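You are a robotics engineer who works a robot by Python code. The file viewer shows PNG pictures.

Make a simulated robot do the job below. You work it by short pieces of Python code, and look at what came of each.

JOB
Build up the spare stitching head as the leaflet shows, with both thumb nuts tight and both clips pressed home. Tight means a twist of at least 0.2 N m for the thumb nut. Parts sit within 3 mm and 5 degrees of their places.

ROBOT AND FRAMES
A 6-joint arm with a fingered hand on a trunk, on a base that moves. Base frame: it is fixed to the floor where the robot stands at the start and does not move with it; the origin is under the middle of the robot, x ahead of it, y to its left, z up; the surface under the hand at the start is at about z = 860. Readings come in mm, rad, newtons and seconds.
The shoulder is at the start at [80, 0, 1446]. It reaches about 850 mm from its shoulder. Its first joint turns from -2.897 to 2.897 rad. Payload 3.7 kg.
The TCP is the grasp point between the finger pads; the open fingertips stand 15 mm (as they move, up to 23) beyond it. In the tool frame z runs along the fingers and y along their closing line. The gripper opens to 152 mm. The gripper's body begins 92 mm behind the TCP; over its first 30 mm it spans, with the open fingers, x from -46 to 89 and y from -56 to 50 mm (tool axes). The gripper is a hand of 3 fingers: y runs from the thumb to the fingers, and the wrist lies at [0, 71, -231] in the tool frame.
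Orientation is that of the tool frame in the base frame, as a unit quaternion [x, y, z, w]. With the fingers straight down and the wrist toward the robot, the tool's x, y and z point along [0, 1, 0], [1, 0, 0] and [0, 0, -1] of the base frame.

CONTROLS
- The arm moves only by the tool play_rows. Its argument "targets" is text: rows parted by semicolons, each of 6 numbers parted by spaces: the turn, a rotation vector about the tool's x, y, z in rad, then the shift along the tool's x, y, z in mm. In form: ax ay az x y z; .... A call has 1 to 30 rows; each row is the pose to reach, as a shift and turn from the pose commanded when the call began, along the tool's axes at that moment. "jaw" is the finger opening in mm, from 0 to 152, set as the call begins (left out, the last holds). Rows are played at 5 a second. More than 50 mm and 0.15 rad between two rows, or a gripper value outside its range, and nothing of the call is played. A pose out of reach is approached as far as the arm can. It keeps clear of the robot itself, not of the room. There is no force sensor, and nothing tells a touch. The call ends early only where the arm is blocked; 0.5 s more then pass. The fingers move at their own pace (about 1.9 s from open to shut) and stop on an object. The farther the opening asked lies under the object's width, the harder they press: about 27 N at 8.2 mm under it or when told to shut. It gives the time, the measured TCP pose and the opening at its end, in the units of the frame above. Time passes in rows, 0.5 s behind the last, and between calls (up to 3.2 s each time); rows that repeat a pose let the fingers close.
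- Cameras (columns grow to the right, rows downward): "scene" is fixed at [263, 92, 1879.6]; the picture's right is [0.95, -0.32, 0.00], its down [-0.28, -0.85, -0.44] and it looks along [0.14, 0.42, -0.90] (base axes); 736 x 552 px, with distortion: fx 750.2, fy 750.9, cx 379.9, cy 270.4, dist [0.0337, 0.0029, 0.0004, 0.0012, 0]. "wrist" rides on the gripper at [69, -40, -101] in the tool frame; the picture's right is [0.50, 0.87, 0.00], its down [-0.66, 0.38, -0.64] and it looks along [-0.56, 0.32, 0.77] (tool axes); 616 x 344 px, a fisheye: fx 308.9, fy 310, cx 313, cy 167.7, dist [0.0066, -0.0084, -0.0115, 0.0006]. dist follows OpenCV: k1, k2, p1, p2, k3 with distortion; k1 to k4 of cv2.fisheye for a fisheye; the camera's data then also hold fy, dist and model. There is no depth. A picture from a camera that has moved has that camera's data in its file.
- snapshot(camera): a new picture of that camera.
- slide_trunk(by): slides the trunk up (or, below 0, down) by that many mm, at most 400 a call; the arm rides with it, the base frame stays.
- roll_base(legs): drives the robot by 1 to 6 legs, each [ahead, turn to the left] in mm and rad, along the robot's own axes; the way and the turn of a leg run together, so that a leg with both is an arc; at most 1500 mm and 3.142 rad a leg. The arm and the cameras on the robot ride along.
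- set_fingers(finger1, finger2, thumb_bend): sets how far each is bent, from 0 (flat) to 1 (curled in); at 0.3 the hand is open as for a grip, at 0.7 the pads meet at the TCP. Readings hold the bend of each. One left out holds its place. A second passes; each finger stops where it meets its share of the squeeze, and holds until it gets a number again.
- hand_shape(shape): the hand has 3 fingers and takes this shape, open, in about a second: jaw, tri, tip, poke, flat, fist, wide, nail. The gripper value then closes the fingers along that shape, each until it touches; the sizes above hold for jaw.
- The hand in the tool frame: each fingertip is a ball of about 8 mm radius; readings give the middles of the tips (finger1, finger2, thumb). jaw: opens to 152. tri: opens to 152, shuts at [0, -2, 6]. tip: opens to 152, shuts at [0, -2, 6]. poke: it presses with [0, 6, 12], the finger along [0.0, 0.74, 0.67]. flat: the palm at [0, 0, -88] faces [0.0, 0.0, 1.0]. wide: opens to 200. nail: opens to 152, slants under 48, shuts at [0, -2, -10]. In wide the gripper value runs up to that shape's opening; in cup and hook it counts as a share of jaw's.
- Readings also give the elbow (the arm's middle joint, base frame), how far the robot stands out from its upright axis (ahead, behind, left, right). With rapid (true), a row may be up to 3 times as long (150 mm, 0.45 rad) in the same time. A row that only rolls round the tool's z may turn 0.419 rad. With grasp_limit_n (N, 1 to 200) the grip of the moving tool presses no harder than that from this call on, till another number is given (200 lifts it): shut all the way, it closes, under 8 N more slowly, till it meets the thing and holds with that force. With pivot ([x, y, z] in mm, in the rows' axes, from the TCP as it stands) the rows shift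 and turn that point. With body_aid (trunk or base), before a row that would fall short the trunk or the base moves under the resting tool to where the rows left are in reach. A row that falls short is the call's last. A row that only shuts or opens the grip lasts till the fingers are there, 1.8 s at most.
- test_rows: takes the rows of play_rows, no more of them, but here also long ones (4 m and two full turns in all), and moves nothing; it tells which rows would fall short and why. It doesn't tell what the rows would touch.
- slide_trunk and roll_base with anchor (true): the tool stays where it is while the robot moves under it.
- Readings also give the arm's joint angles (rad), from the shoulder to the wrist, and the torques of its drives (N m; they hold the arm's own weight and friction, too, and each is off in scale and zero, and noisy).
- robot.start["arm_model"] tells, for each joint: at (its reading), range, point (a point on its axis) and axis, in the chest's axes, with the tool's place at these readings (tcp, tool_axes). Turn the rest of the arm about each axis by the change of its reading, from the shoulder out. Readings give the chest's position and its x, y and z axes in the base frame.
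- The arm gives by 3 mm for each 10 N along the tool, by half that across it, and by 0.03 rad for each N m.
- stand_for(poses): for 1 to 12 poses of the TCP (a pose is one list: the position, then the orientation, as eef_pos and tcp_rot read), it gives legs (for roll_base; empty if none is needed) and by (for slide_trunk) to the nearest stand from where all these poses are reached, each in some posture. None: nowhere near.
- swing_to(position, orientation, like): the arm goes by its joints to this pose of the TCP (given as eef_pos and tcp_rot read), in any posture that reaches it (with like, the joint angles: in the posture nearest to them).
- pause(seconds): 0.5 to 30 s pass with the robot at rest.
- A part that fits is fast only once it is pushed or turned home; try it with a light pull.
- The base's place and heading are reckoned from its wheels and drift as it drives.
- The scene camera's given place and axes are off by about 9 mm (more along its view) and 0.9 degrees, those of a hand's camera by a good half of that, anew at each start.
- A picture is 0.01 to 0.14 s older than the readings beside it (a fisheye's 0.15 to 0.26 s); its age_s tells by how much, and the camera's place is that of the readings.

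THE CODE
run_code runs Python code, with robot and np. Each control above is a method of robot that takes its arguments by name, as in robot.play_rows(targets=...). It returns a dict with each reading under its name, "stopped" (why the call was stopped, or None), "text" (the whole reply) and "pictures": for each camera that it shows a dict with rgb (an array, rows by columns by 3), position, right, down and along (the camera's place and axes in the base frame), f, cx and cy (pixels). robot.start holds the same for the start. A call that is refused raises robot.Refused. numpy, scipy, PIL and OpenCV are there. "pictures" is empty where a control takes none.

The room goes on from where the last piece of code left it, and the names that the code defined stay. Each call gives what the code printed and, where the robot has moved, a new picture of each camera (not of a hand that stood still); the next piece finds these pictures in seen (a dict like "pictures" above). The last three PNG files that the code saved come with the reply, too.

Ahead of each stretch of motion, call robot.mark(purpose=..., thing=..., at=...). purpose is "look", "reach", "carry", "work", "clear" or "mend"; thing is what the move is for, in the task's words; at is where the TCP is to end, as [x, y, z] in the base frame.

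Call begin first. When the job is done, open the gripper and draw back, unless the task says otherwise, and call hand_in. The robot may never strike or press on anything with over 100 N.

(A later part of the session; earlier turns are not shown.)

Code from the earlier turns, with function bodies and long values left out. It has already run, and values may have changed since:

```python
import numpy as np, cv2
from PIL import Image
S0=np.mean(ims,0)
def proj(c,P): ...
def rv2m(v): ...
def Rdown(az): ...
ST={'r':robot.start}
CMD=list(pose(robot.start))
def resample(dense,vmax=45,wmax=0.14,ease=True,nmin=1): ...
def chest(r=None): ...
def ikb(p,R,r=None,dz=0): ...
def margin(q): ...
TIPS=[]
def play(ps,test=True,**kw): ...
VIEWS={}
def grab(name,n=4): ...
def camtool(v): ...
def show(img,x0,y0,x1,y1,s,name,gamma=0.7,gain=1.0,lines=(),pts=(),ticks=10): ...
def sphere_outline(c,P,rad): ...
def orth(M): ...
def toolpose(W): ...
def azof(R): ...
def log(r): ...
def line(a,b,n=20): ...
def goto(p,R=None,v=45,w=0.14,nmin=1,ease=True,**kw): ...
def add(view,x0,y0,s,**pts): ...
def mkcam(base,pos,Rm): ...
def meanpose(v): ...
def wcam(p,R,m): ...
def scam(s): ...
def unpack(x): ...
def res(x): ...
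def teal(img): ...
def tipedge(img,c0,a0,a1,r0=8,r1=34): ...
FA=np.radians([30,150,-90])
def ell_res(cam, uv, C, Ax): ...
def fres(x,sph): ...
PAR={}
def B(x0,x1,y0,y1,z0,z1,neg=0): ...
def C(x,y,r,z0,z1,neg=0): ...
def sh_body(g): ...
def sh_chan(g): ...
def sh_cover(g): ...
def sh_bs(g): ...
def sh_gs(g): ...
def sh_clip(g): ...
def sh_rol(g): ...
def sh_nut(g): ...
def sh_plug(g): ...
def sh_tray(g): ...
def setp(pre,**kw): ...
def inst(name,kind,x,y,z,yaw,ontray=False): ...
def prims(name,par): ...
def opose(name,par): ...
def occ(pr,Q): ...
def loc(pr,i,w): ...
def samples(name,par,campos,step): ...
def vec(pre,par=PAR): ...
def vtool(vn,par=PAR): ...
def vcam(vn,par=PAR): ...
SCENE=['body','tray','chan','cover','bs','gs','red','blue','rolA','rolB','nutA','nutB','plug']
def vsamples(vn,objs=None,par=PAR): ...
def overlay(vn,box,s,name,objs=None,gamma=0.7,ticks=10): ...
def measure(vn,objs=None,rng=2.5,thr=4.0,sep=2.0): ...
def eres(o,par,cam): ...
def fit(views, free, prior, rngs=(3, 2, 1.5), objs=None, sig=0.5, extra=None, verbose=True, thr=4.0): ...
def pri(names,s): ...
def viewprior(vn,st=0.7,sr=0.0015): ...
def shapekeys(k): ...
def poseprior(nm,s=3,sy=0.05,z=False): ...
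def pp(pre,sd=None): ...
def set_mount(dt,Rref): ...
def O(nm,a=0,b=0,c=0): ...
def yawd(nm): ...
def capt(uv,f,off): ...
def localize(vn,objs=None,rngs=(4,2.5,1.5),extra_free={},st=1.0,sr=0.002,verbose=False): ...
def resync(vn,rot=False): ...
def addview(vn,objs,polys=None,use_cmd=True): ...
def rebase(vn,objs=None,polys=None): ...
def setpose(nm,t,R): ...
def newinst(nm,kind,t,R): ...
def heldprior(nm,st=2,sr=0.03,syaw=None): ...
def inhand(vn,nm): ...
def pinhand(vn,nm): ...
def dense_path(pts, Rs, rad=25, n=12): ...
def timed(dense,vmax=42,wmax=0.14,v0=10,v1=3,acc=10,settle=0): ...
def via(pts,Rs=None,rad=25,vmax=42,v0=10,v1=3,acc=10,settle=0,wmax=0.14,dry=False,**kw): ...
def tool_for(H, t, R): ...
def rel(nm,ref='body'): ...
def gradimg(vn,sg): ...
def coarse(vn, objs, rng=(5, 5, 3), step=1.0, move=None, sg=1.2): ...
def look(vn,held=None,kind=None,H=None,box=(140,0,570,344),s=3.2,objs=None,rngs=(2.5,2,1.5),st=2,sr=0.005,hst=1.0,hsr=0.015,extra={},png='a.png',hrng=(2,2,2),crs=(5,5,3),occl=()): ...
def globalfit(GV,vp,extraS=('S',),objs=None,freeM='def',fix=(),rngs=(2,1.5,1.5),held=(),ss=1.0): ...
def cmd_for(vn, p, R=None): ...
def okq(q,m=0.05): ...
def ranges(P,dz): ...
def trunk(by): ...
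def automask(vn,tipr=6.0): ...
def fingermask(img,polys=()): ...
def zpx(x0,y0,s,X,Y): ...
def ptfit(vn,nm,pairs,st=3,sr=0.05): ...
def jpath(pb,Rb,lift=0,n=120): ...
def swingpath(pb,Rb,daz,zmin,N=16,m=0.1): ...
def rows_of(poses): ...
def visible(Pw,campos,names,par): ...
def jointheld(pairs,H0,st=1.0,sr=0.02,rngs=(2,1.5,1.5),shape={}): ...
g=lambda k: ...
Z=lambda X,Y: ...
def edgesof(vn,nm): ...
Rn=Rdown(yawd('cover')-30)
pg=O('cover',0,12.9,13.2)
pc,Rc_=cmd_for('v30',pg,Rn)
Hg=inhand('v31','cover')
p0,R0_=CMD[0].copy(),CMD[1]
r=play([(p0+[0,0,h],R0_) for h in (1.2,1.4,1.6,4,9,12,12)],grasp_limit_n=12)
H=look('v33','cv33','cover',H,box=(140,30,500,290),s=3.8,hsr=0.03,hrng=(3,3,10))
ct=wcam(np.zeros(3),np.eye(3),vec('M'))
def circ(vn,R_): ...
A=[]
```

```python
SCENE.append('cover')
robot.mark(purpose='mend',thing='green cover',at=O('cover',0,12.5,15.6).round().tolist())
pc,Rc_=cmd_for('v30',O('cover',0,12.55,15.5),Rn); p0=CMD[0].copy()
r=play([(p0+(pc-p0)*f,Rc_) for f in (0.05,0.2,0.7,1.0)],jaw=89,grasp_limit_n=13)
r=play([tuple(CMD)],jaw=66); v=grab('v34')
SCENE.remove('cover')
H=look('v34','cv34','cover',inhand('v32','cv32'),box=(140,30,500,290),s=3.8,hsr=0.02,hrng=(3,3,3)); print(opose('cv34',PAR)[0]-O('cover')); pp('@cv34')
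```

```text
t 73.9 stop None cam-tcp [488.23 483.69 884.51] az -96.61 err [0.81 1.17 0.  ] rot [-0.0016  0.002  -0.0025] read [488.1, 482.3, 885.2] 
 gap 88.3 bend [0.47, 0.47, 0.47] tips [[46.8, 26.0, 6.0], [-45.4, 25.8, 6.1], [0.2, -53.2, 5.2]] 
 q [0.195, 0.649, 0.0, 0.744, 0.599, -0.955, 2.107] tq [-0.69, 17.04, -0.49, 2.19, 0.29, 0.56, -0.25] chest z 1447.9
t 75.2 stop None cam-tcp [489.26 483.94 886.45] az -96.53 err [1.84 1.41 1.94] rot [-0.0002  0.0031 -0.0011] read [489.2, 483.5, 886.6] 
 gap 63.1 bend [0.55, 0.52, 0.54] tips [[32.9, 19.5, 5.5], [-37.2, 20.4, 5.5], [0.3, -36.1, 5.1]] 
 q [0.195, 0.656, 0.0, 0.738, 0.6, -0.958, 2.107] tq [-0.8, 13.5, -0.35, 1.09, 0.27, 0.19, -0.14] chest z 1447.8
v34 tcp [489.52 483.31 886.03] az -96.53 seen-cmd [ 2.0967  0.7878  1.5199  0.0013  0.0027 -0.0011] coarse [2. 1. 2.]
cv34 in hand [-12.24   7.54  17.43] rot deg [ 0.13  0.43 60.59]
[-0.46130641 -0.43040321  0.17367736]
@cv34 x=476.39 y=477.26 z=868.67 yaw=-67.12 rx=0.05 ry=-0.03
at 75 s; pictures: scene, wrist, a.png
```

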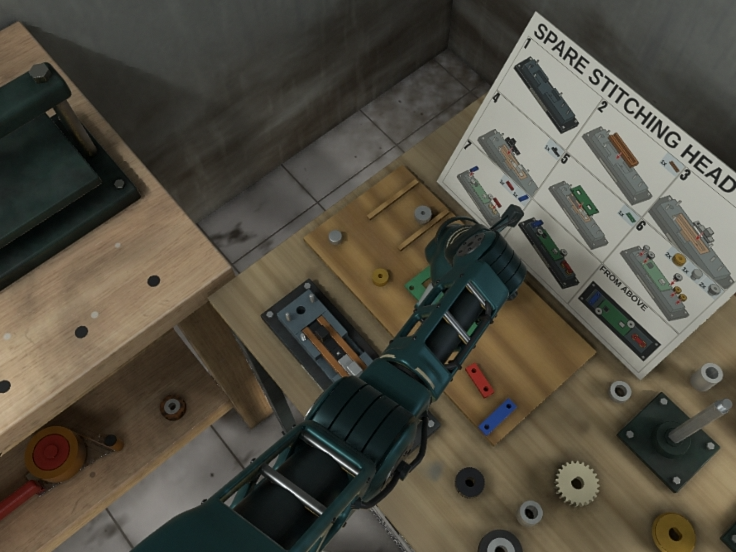

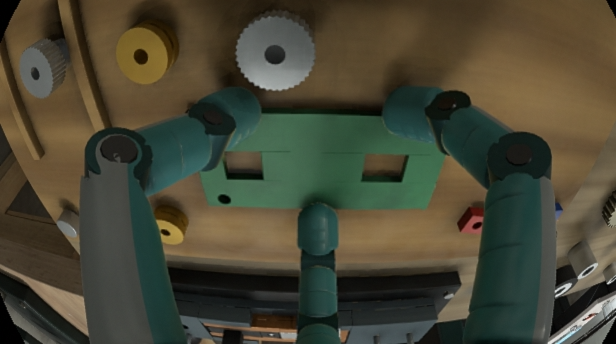

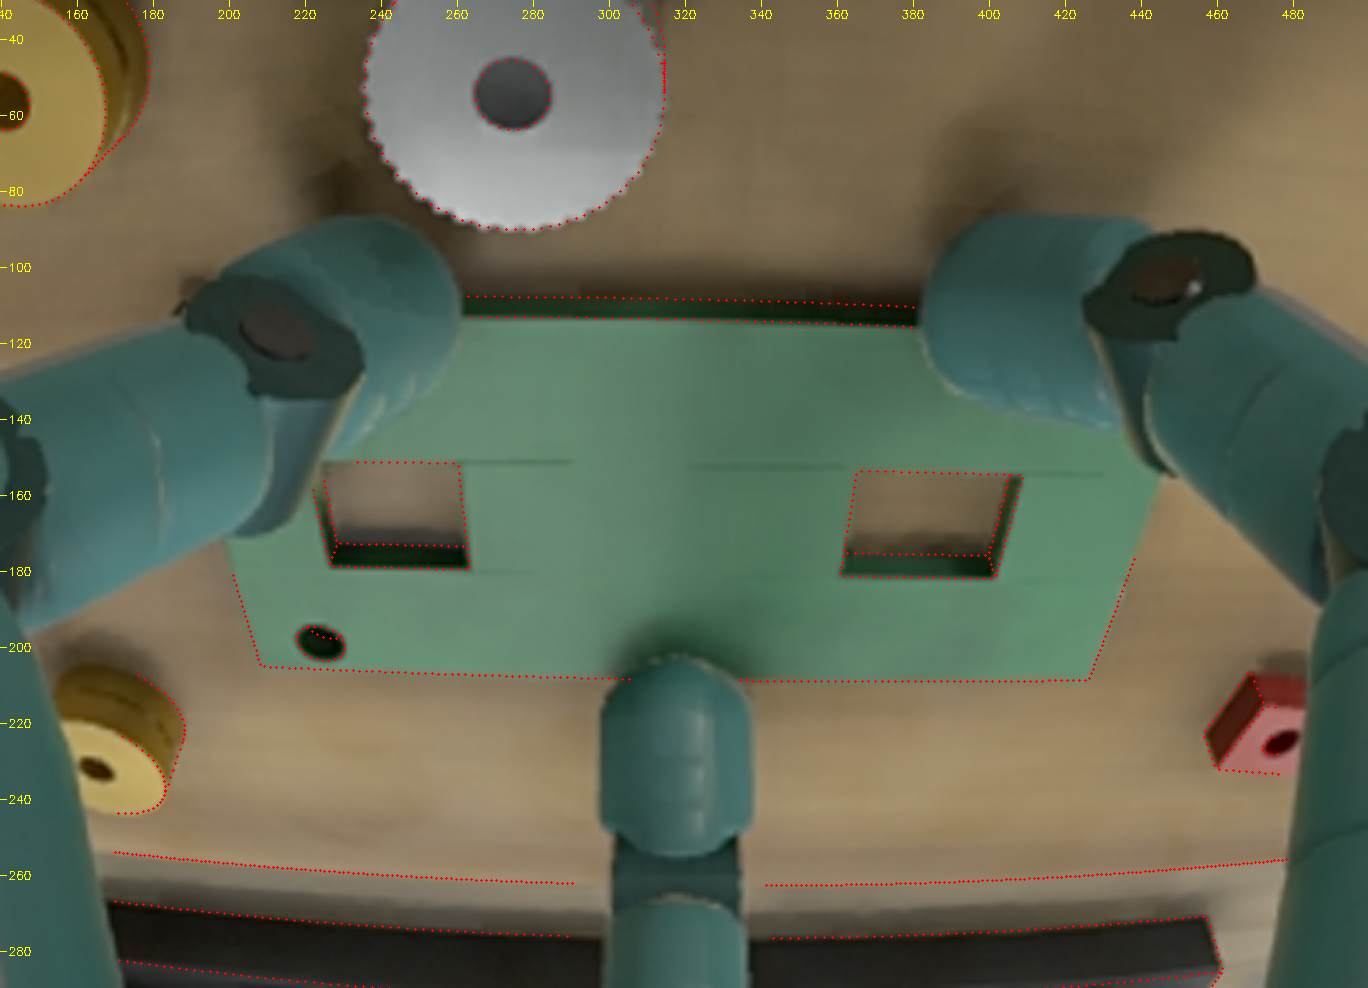

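```python
import inspect
print(CMD)
s=robot.snapshot(camera='scene')
print(s.keys())
```

```text
[array([487.42389103, 482.52535057, 884.51083426]), array([[ 0.99363224, -0.11261996, -0.0034232 ],
       [-0.11261662, -0.99363785,  0.00115305],
       [-0.00353127, -0.0007602 , -0.99999348]])]
dict_keys(['stopped', 'text', 'taken', 'pictures'])
at 75 s; pictures: none, as the robot has not moved
```

```python
v=VIEWS['v34']
show(v['scene']['img'],0,0,736,552,1.8,'a.png',ticks=50)
show(v['wrist']['img'],0,0,616,344,2.2,'b.png',ticks=50)
show(S0['img'] if isinstance(S0,dict) and 'img' in S0 else S0,250,100,650,450,3.2,'c.png',ticks=20)
print(ST['r']['text'])
print(robot.start.keys())
```

```text
time_s: 75.2
eef_pos: [489.2, 483.5, 886.6]
tcp_rot: [0.998, -0.056, -0.002, 0.0]
finger_gap: 63.1
shape: jaw
bend: [0.55, 0.52, 0.54]
fingertips: [[32.9, 19.5, 5.5], [-37.2, 20.4, 5.5], [0.3, -36.1, 5.1]]
joint angles: [0.195, 0.656, 0.0, 0.738, 0.6, -0.958, 2.107]
joint torques: [-0.8, 13.5, -0.35, 1.09, 0.27, 0.19, -0.14]
elbow: [283.5, 256.6, 1198.4]
joints allow a turn about the tool's z of: [0.524, -0.349]
trunk travel left (down, up): [-807.0, 33.0]
robot x, y, heading: [46.9, 53.1, 0.862]
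stands out: [717.0, 268.0, 304.0, 304.0]
chest position: [45.3, 53.2, 1447.8]
chest axes: [[0.6539, 0.7566, 0.0005], [-0.7566, 0.6539, 0.0001], [-0.0002, -0.0004, 1.0]]
dict_keys(['stopped', 'text', 'time_s', 'eef_pos', 'tcp_rot', 'finger_gap', 'shape', 'bend', 'fingertips', 'joint angles', 'joint torques', 'elbow', 'trunk travel left (down, up)', 'robot x, y, heading', 'stands out', 'chest position', 'chest axes', 'pictures', 'arm_model'])
at 75 s; pictures: a.png, b.png, c.png
```

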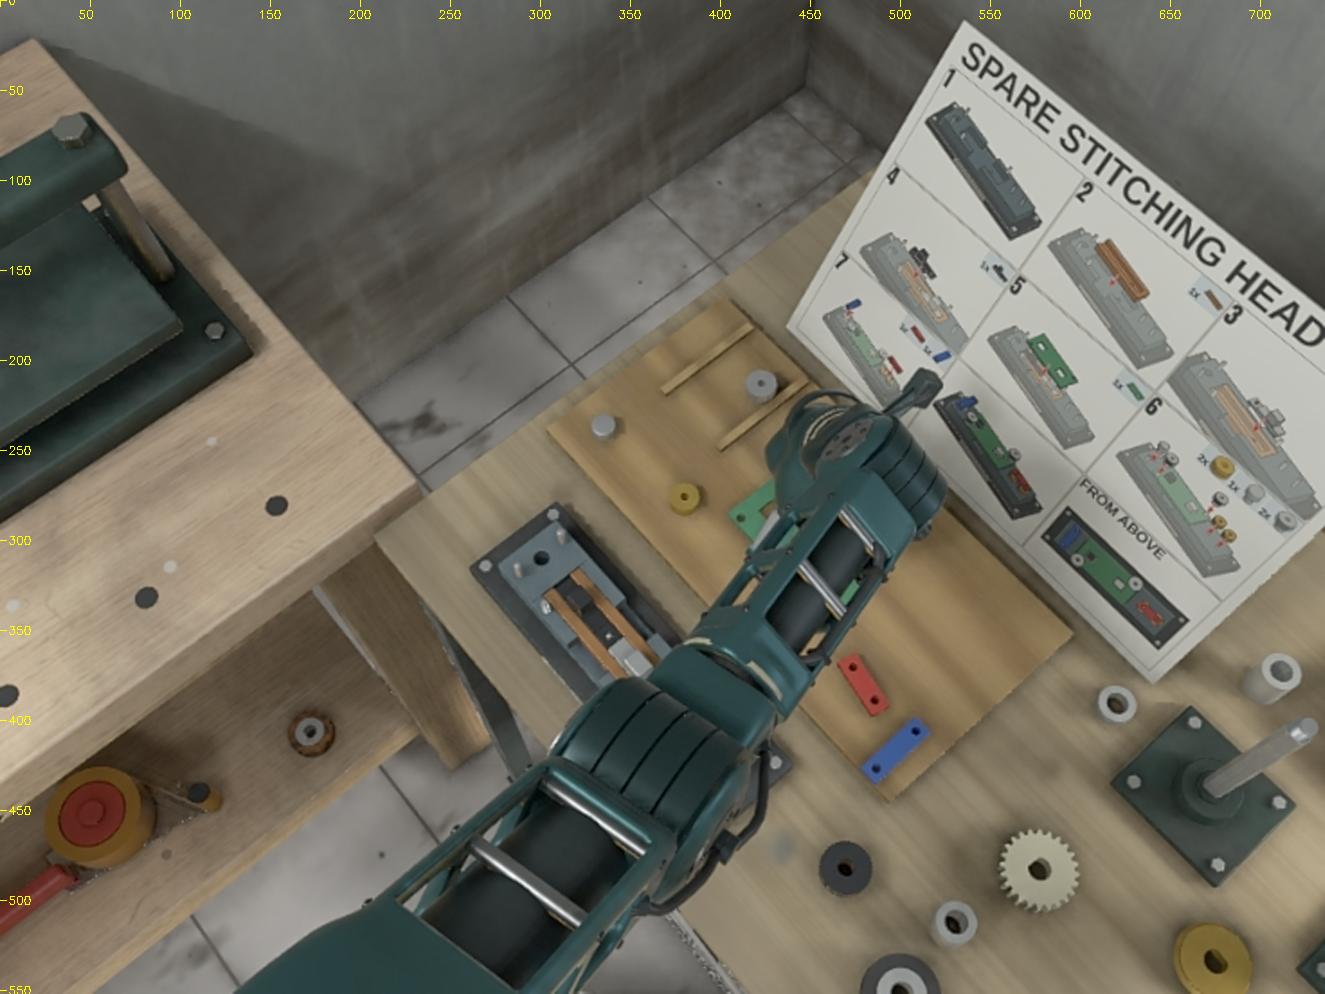

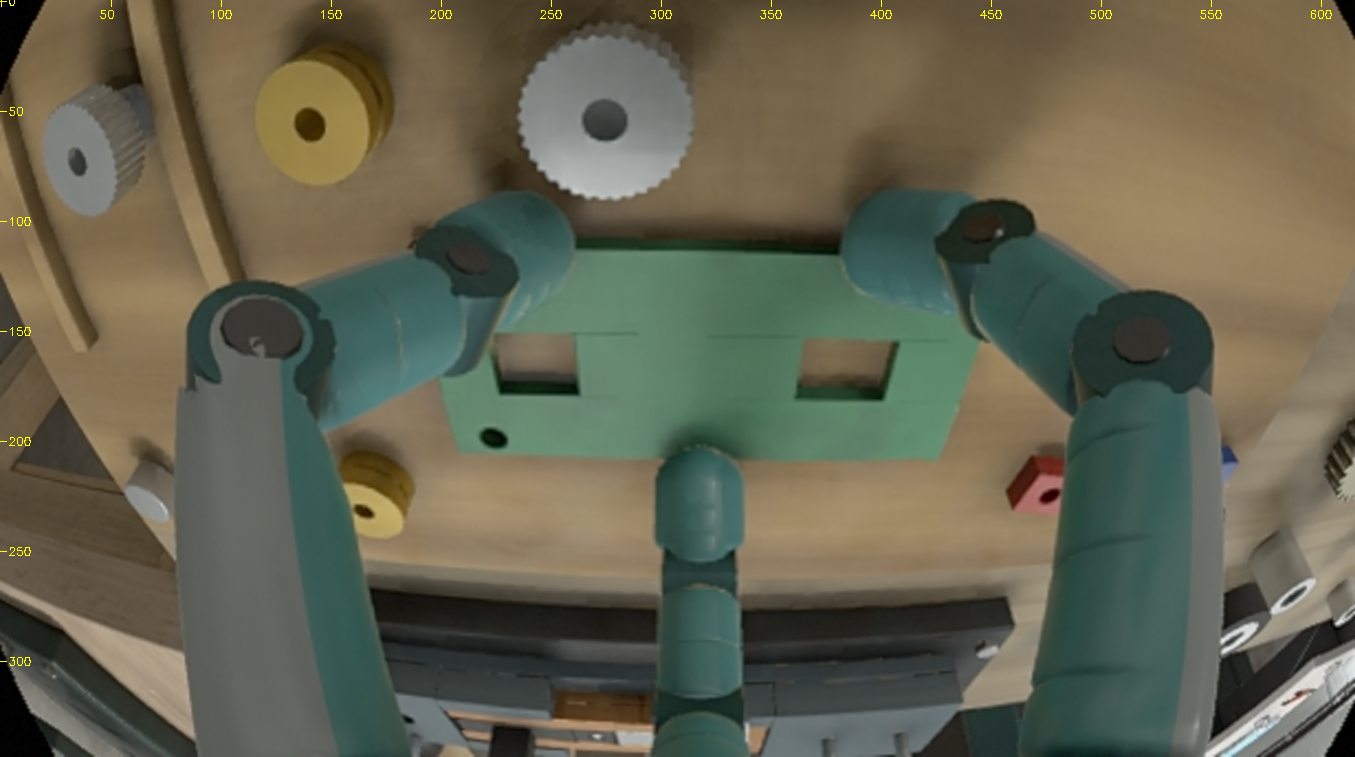

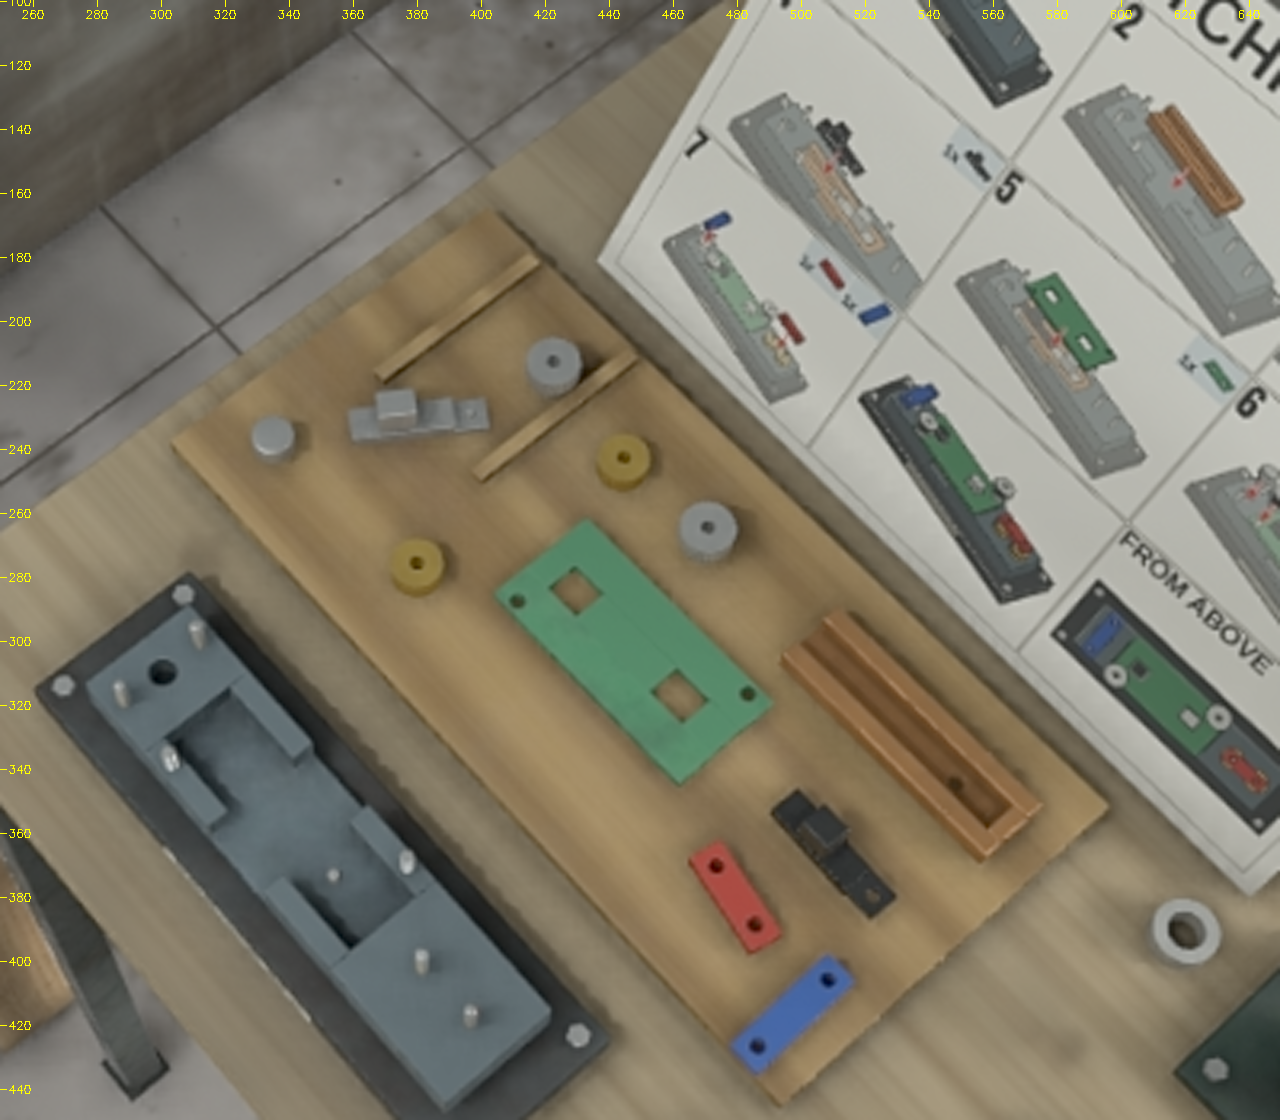

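```python
tt,Rt=opose('tray',PAR)
T=lambda p:(Rt.T@(np.array(p)-tt))
for nm in ['cv34','nutA','nutB','rolA','rolB','red','blue','plug']:
    print(nm,T(O(nm)).round(1),round(yawd(nm)-yawd('tray'),1))
p,R=vtool('v34'); print('tcp',T(p).round(1),azof(R))
for k,f in zip(['f1','f2','th'],ST['r']['fingertips']):
    print(k,T(p+R@np.array(f)).round(1))
rows=[]
for sh,b,t,g in TIPS:
    for i in range(3): rows.append((b[i],np.hypot(*t[i][:2]),t[i][2]))
rows=np.array(sorted(set(rows)))
for b in np.unique(rows[:,0]):
    m=rows[rows[:,0]==b]; print(b,m[:,1].min().round(1),m[:,1].max().round(1),m[:,2].min(),m[:,2].max(),len(m))
Pg=tt+Rt@[237,20,0]; Pg[2]=875.5
print(Pg,ranges(Pg,0))
```

```text
cv34 [16.5 -9.2  0.2] -0.2
nutA [ 0.2 52.   0. ] 66.9
nutB [-110.1   56.8    0. ] 66.9
rolA [-54.5  51.5   0. ] 66.9
rolB [-76.6 -56.8   0. ] 66.9
red [131.  -54.5   0. ] -10.5
blue [183.3 -71.7   0. ] 91.2
plug [-170.3  -65.5    0. ] 66.9
tcp [16.1  5.3 17.5] -96.52837037155727
f1 [49.3 24.2 11.8]
f2 [ 15.4 -37.2  12.2]
th [-15.2  23.3  12.5]
0.38 68.0 68.3 6.0 6.2 2
0.4 67.4 67.4 5.7 5.7 1
0.43 62.1 62.1 6.1 6.1 1
0.45 55.5 55.5 6.1 6.1 1
0.47 51.2 53.5 5.2 6.7 8
0.49 48.8 55.9 5.7 8.9 3
0.5 45.8 45.8 6.5 6.5 1
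0.52 42.4 42.4 5.5 5.5 1
0.54 36.1 36.1 5.1 5.1 1
0.55 38.2 41.0 5.5 8.6 2
0.56 40.9 41.6 8.6 9.2 2
0.57 41.9 41.9 10.8 10.8 1
0.6 27.8 27.8 6.0 6.0 1
0.61 23.9 26.1 5.6 6.7 9
0.63 20.3 20.8 8.1 8.5 2
0.64 17.5 22.7 3.6 6.4 4
0.65 17.9 17.9 5.2 5.2 1
0.66 15.8 17.1 4.7 6.4 3
0.67 10.1 15.2 3.0 6.1 8
0.68 9.5 14.1 4.0 8.5 12
0.69 9.4 12.9 3.3 6.8 9
0.7 8.4 9.9 5.1 5.6 2
[589.60283816 285.80853795 875.5       ] [(129, 192), (207, 269)]
at 75 s; pictures: none, as the robot has not moved
```

```python
C0=(CMD[0].copy(),CMD[1].copy())
robot.mark(purpose='work',thing='cover',at=list((C0[0]+Rt@[185,21,0]).round(0)))
r=via([C0[0]+Rt@[10,-2,0],C0[0]+Rt@[34,-2,0]],rad=8,vmax=14,v0=5,v1=6,acc=5)
grab('v35')
t,R=opose('cv34',PAR); newinst('cv35','cover',t+Rt@[34,-2,0],R)
look('v35',box=(60,0,560,344),s=2.6,png=None,occl=['cv35'])
coarse('v35',['cv35'],(8,4,1),0.5,'cv35')
pr=poseprior('cv35',3,0.03); fit(['v35'],list(pr),pr,objs=['cv35'],verbose=False)
print(T(O('cv35')).round(1),yawd('cv35')-yawd('tray'))
overlay('v35',(60,0,560,344),2.6,'a.png',ticks=20)
```

```text
t 76.7 stop None cam-tcp [498.61 453.26 887.11] az -96.62 err [-0.29  2.8   2.59] rot [ 0.0018  0.006  -0.0027] read [498.4, 453.4, 888.4] 
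 gap 65.6 bend [0.53, 0.52, 0.53] tips [[34.3, 20.4, 5.8], [-37.2, 20.4, 5.5], [-0.2, -40.1, 6.1]] 
 q [0.26, 0.6, 0.0, 0.845, 0.609, -1.037, 2.08] tq [1.46, 13.87, -0.4, 0.77, -0.36, 0.36, -0.56] chest z 1446.8
v35 tcp [498.58 452.9  886.74] az -96.66 seen-cmd [-0.323   2.4373  2.2292  0.0035  0.0064 -0.0034] coarse [0. 3. 3.]
[ 44.5 -12.4  -0.8] -0.44350357971477194
at 77 s; pictures: scene, wrist, a.png
```

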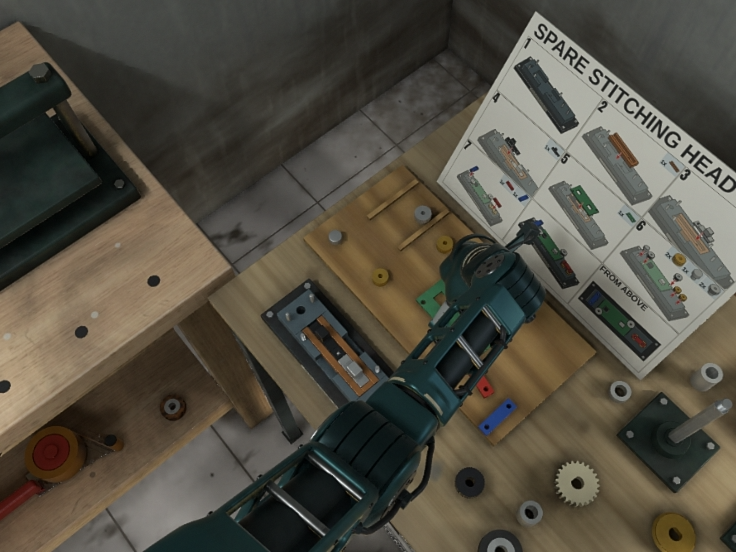

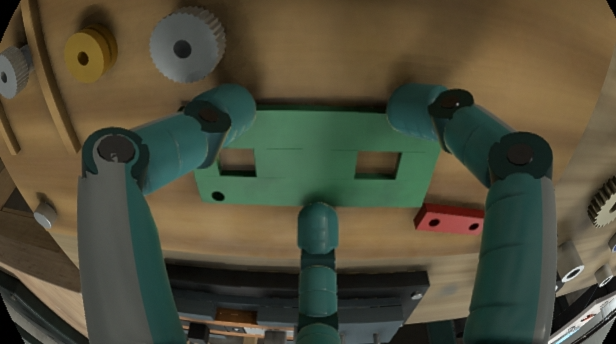

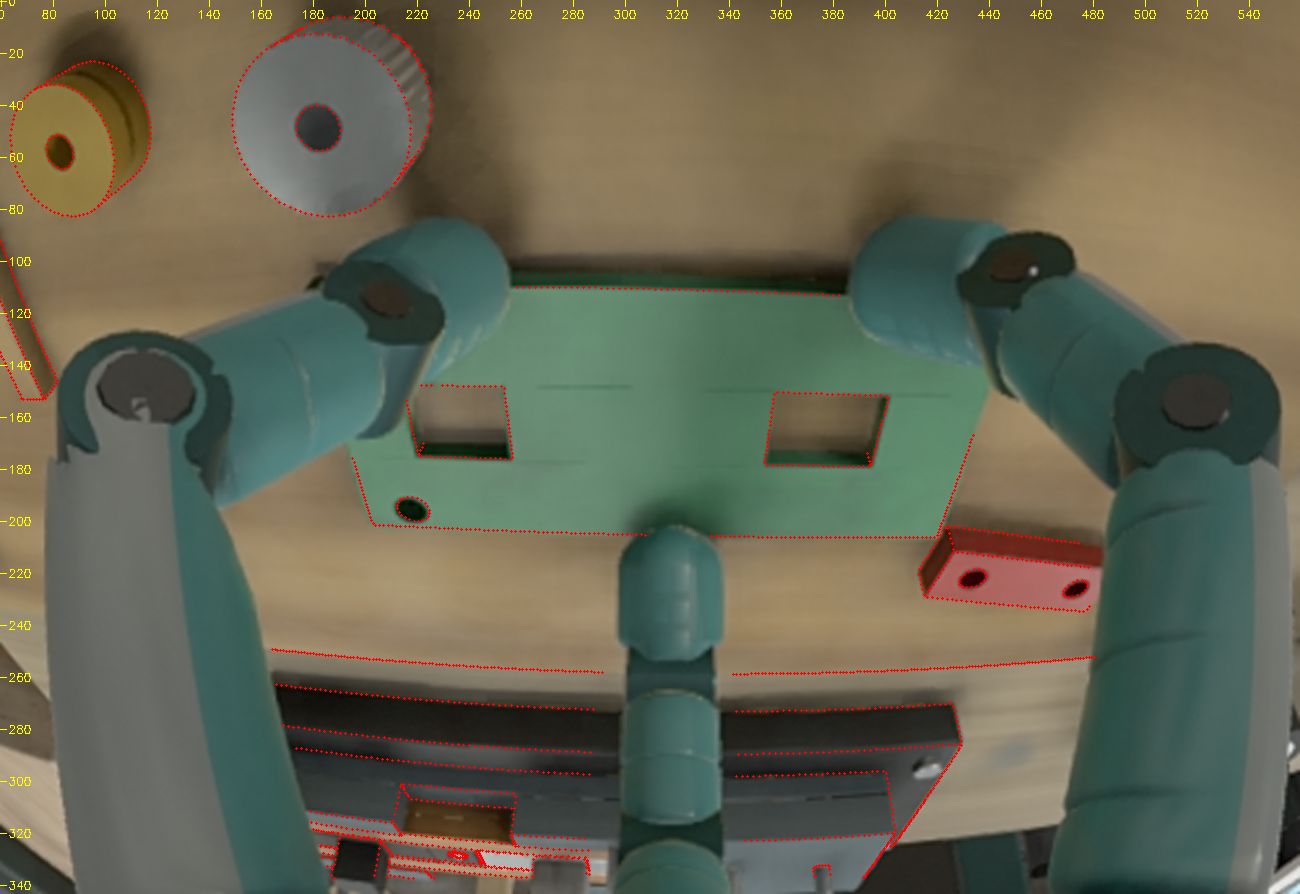

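```python
C1=(CMD[0].copy(),CMD[1].copy()); az0=azof(C1[1])
pts=[C1[0]+Rt@np.array(d) for d in ([2,9,0],[24,23,0],[50,24,0],[152,24,0])]
r=via(pts,[az0,az0,az0-1,az0-17],rad=10,vmax=22,v0=6,v1=4,acc=5,settle=1)
grab('v36')
t,R=opose('cv35',PAR); newinst('cv36','cover',t+Rt@[147,25,0],rv2m([0,0,np.radians(-16)])@R)
look('v36',png=None,occl=['cv36'])
coarse('v36',['cv36'],(10,5,1),0.5,'cv36')
pr=poseprior('cv36',3,0.1); fit(['v36'],list(pr),pr,rngs=(5,4,3,2,1.5),objs=['cv36'],verbose=False)
print(T(O('cv36')).round(1),yawd('cv36')-yawd('tray'))
overlay('v36',(60,0,560,344),2.6,'a.png',ticks=20)
```

```text
t 79.5 stop None cam-tcp [579.75 322.98 889.01] az -113.24 err [-0.76  2.98  4.5 ] rot [0.0049 0.007  0.0039] read [578.6, 322.4, 888.3] 
 gap 65.8 bend [0.53, 0.52, 0.53] tips [[34.8, 20.5, 6.3], [-36.7, 20.5, 6.0], [-0.5, -41.7, 5.8]] 
 q [0.557, 0.604, 0.0, 0.84, 0.611, -1.038, 2.072] tq [2.02, 14.56, -0.45, 1.21, -0.42, 0.62, -0.77] chest z 1446.8
v36 tcp [580.54 322.2  886.67] az -113.15 seen-cmd [0.0239 2.1934 2.1583 0.007  0.0074 0.0055] coarse [-1.  2.  3.]
[188.5  15.9  -0.3] -17.00341782213971
at 80 s; pictures: scene, wrist, a.png
```

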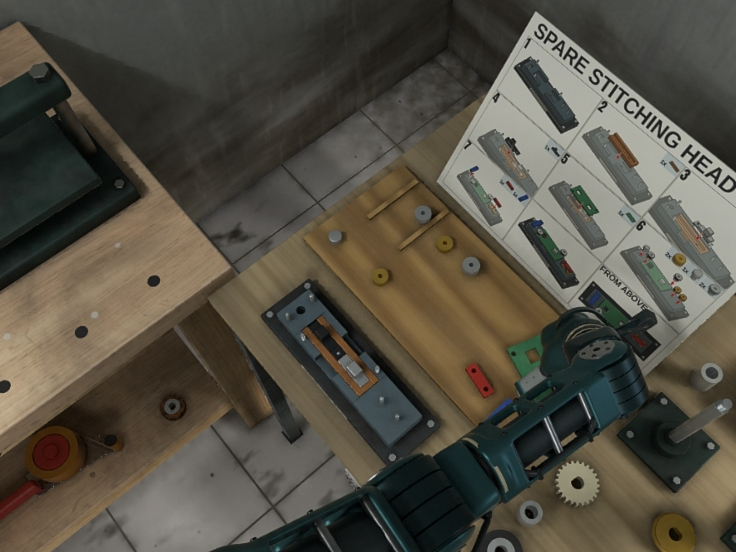

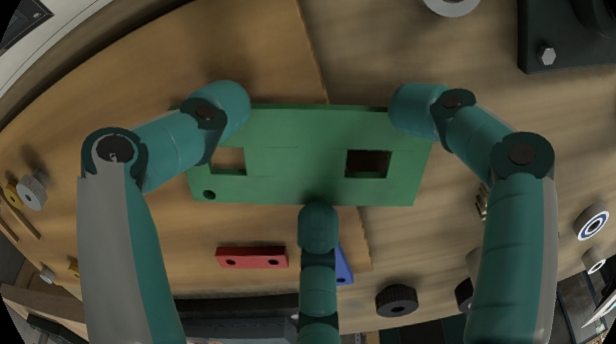

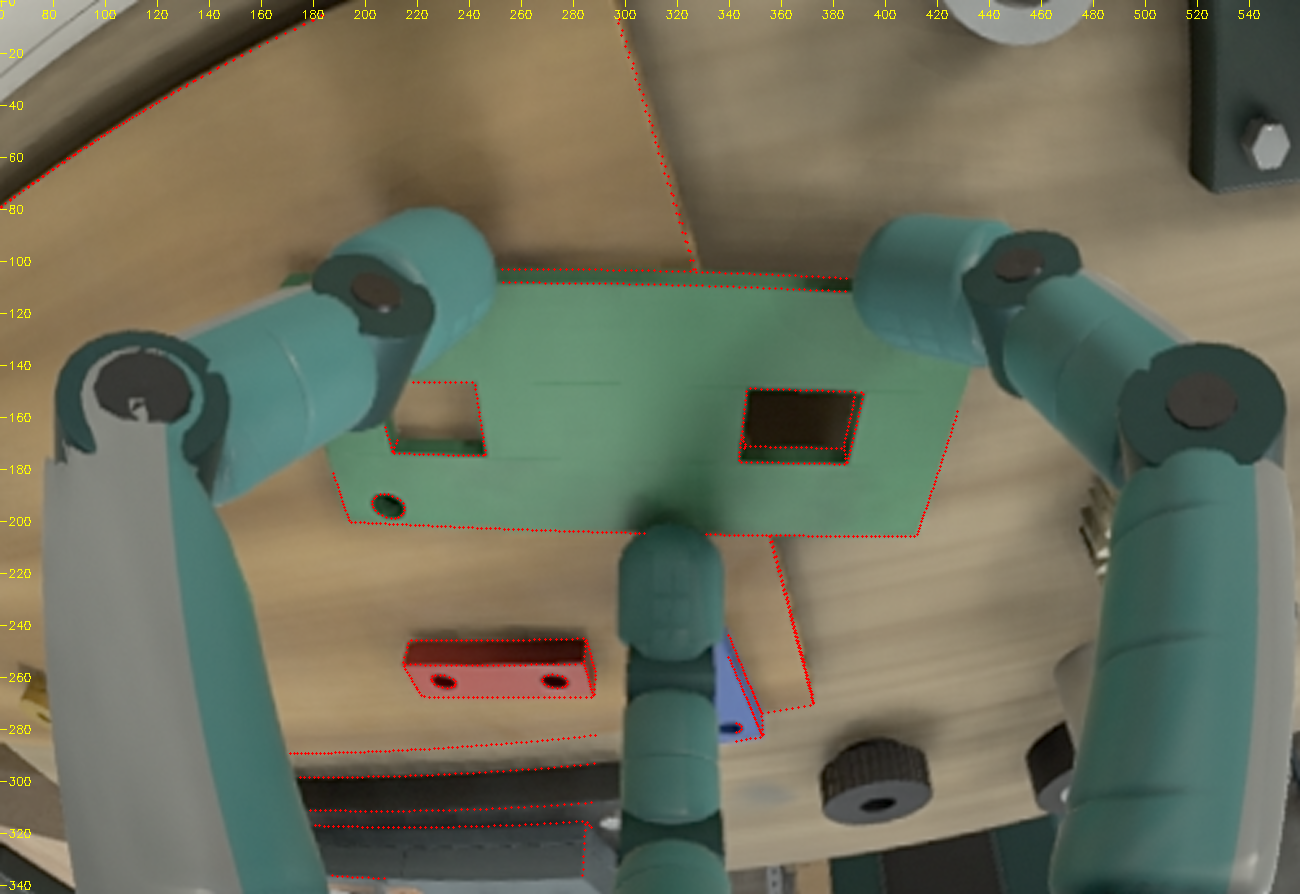

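```python
c=vcam('v36'); img=VIEWS['v36']['wrist']['img']
L=[proj(c,np.array([tt+Rt@[a,b,0] for b in np.linspace(-100,100,60)])) for a in (205,207,209)]
a1=show(img,290,0,350,110,8,None,lines=[L[0],L[2]])
a2=show(img,330,190,390,300,8,None,lines=[L[0],L[2]])
Image.fromarray(np.hstack([a1,a2])).save('a.png')
print({k:v for k,v in PAR.items() if k.startswith('tray')})
```

```text
{'tray.l': np.float64(207.07006028419025), 'tray.w': np.float64(100.36273023614234), 'tray.h': np.float64(3.1418998598476278), 'tray.ra': np.float64(-165.44582809431503), 'tray.rb': np.float64(-94.93527518406616), 'tray.rw': np.float64(3.8744098093175077), 'tray.r0': np.float64(-4.644111936853178), 'tray.r1': np.float64(95.60767975987162), 'tray.rh': np.float64(6.2160981707422645)}
at 80 s; pictures: a.png
```

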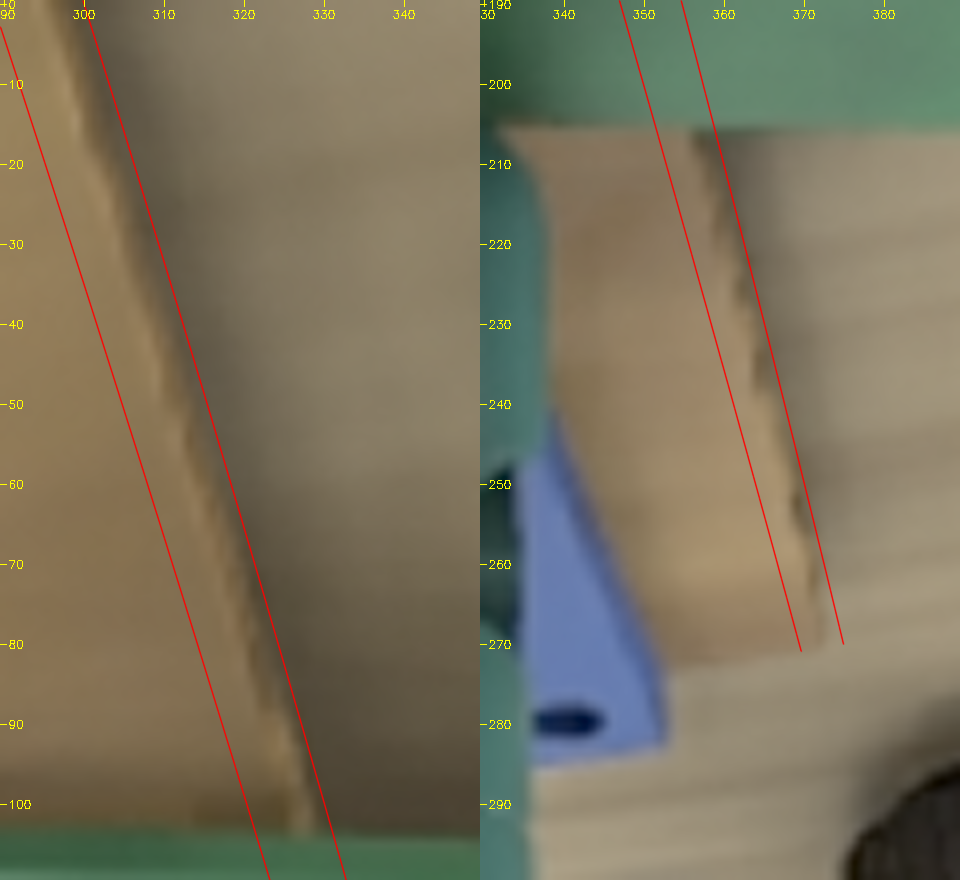

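```python
C2=(CMD[0].copy(),CMD[1].copy())
tc,Rc=opose('cv36',PAR); tc=tc+Rt@[14.3,0,0]
Pg=tc+Rc@[30,26,0]; Pg[2]=896
robot.mark(purpose='work',thing='cover',at=list((C2[0]+Rt@[14,0,0]).round(0)))
r=via([C2[0]+Rt@[13.5,0,0]],vmax=6,v0=4,v1=2,acc=2)
robot.mark(purpose='reach',thing='cover',at=[Pg[0].round(),Pg[1].round(),875])
r=via([CMD[0]+[-0.3,0.7,10],Pg-[0.5,0.2,-0.5]],[CMD[1],Rdown(yawd('cv36')-30)],rad=4,vmax=14,v0=4,v1=4,acc=4)
r=log(robot.set_fingers(finger1=0.6,finger2=0.405,thumb_bend=0.6))
grab('v37')
newinst('cv37','cover',tc,Rc)
look('v37',png=None,occl=['cv37'])
coarse('v37',['cv37'],(6,5,1),0.5,'cv37')
pr=poseprior('cv37',3,0.1); fit(['v37'],list(pr),pr,rngs=(4,3,2,1.5),objs=['cv37'],verbose=False)
print(T(O('cv37')).round(1),yawd('cv37')-yawd('tray'))
overlay('v37',(60,0,560,344),2.6,'a.png',ticks=20)
```

```text
t 80.6 stop None cam-tcp [584.71 311.57 887.41] az -113.24 err [-1.09  3.99  2.9 ] rot [0.0048 0.0094 0.0039] read [585.0, 310.5, 889.4] 
 gap 65.4 bend [0.52, 0.53, 0.53] tips [[36.5, 21.4, 5.6], [-36.7, 20.5, 6.0], [-0.5, -41.7, 5.8]] 
 q [0.583, 0.613, 0.0, 0.827, 0.621, -1.051, 2.047] tq [2.32, 13.43, -0.52, 1.6, -0.54, 0.67, -0.9] chest z 1446.8
t 82.1 stop None cam-tcp [600.6  289.05 895.66] az -113.71 err [-0.31  0.65 -0.84] rot [-0.0009 -0.0032  0.0041] read [600.2, 288.6, 895.5] 
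 gap 66.1 bend [0.53, 0.53, 0.52] tips [[36.5, 21.4, 5.6], [-36.7, 20.5, 6.0], [-0.5, -41.7, 5.8]] 
 q [0.628, 0.635, 0.0, 0.815, 0.623, -1.075, 2.014] tq [-0.18, 17.82, -0.34, 3.03, 0.4, 0.54, -0.22] chest z 1446.5
t 83.1 stop None cam-tcp [600.7  289.51 895.68] az -113.69 err [-0.21  1.12 -0.82] rot [-0.0009 -0.0041  0.0045] read [600.4, 289.1, 895.6] 
 gap 33.2 bend [0.59, 0.41, 0.6] tips [[24.8, 14.4, 6.6], [-54.9, 32.0, 6.1], [-0.5, -27.0, 6.3]] 
 q [0.628, 0.635, 0.0, 0.817, 0.623, -1.075, 2.014] tq [-0.21, 17.4, -0.48, 2.9, 0.39, 0.46, -0.18] chest z 1446.5
v37 tcp [601.87 287.54 894.92] az -113.68 seen-cmd [ 0.9596 -0.8532 -1.5816  0.0011 -0.0016  0.0046] coarse [ 1. -1. -1.]
[204.1  16.7  -0.3] -17.687751683177382
at 83 s; pictures: scene, wrist, a.png
```

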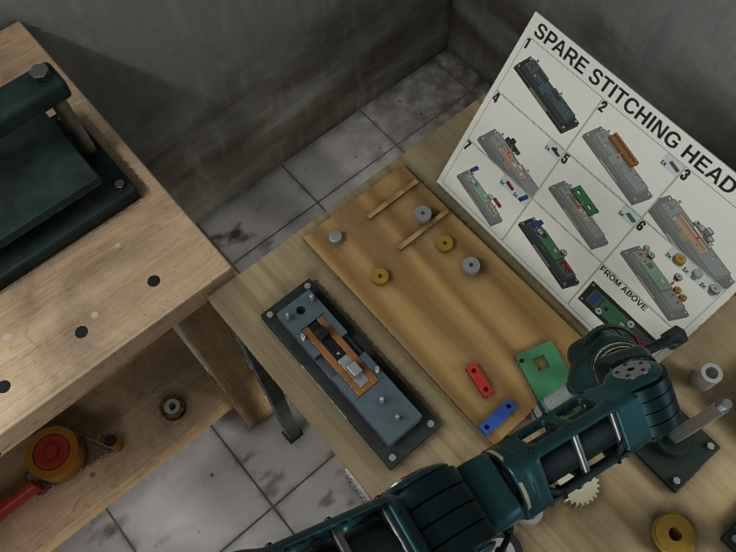

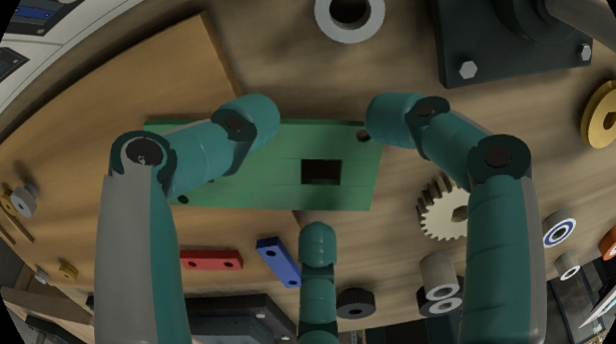

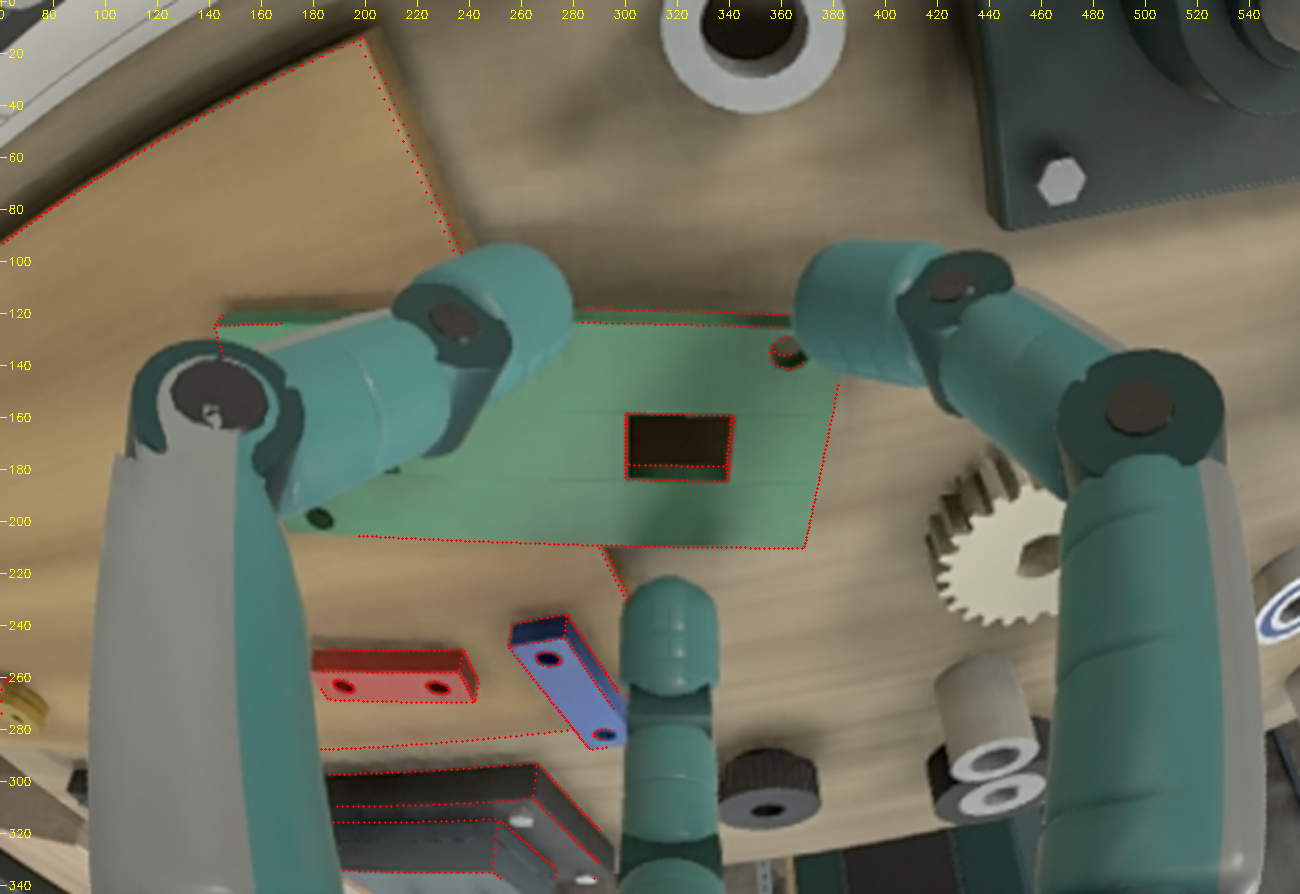

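```python
c=vcam('v37'); img=VIEWS['v37']['wrist']['img']; p,R=vtool('v37')
def ballsil(c,P,Rr,n=80):
    d=P-c['position']; D=np.linalg.norm(d); d=d/D; u=np.cross(d,[0,0,1.]);u/=np.linalg.norm(u); v=np.cross(d,u)
    al=np.arcsin(Rr/D); th=np.linspace(0,2*np.pi,n)
    return proj(c,c['position']+100*(np.cos(al)*d+np.sin(al)*(np.cos(th)[:,None]*u+np.sin(th)[:,None]*v)))
FD=[np.array([np.cos(np.radians(a)),np.sin(np.radians(a)),0]) for a in (30,150,-90)]
def balls(vn,rs=None,zs=None):
    p,R=vtool(vn); ft=np.array(VIEWS[vn]['r']['fingertips'])
    rs=rs if rs is not None else [np.hypot(*f[:2]) for f in ft]; zs=zs if zs is not None else ft[:,2]
    return [p+R@(FD[i]*(rs[i]+2.3)+[0,0,zs[i]-0.3]) for i in range(3)]
B=balls('v37'); tc,Rc=opose('cv37',PAR)
for b in B: print((Rc.T@(b-tc)).round(1),T(b).round(1))
print((Rc.T@(p-tc)).round(1))
show(img,220,80,430,290,6,'a.png',lines=[ballsil(c,b,10.3) for b in B])
```

```text
[56.3 41.5 20.4] [270.4  39.1  20.1]
[ 30.8 -40.3  20.9] [221.2 -31.1  20.5]
[ 4.1 39.8 20.8] [220.1  53.3  20.5]
[29.7 25.6 26.7]
at 83 s; pictures: a.png
```

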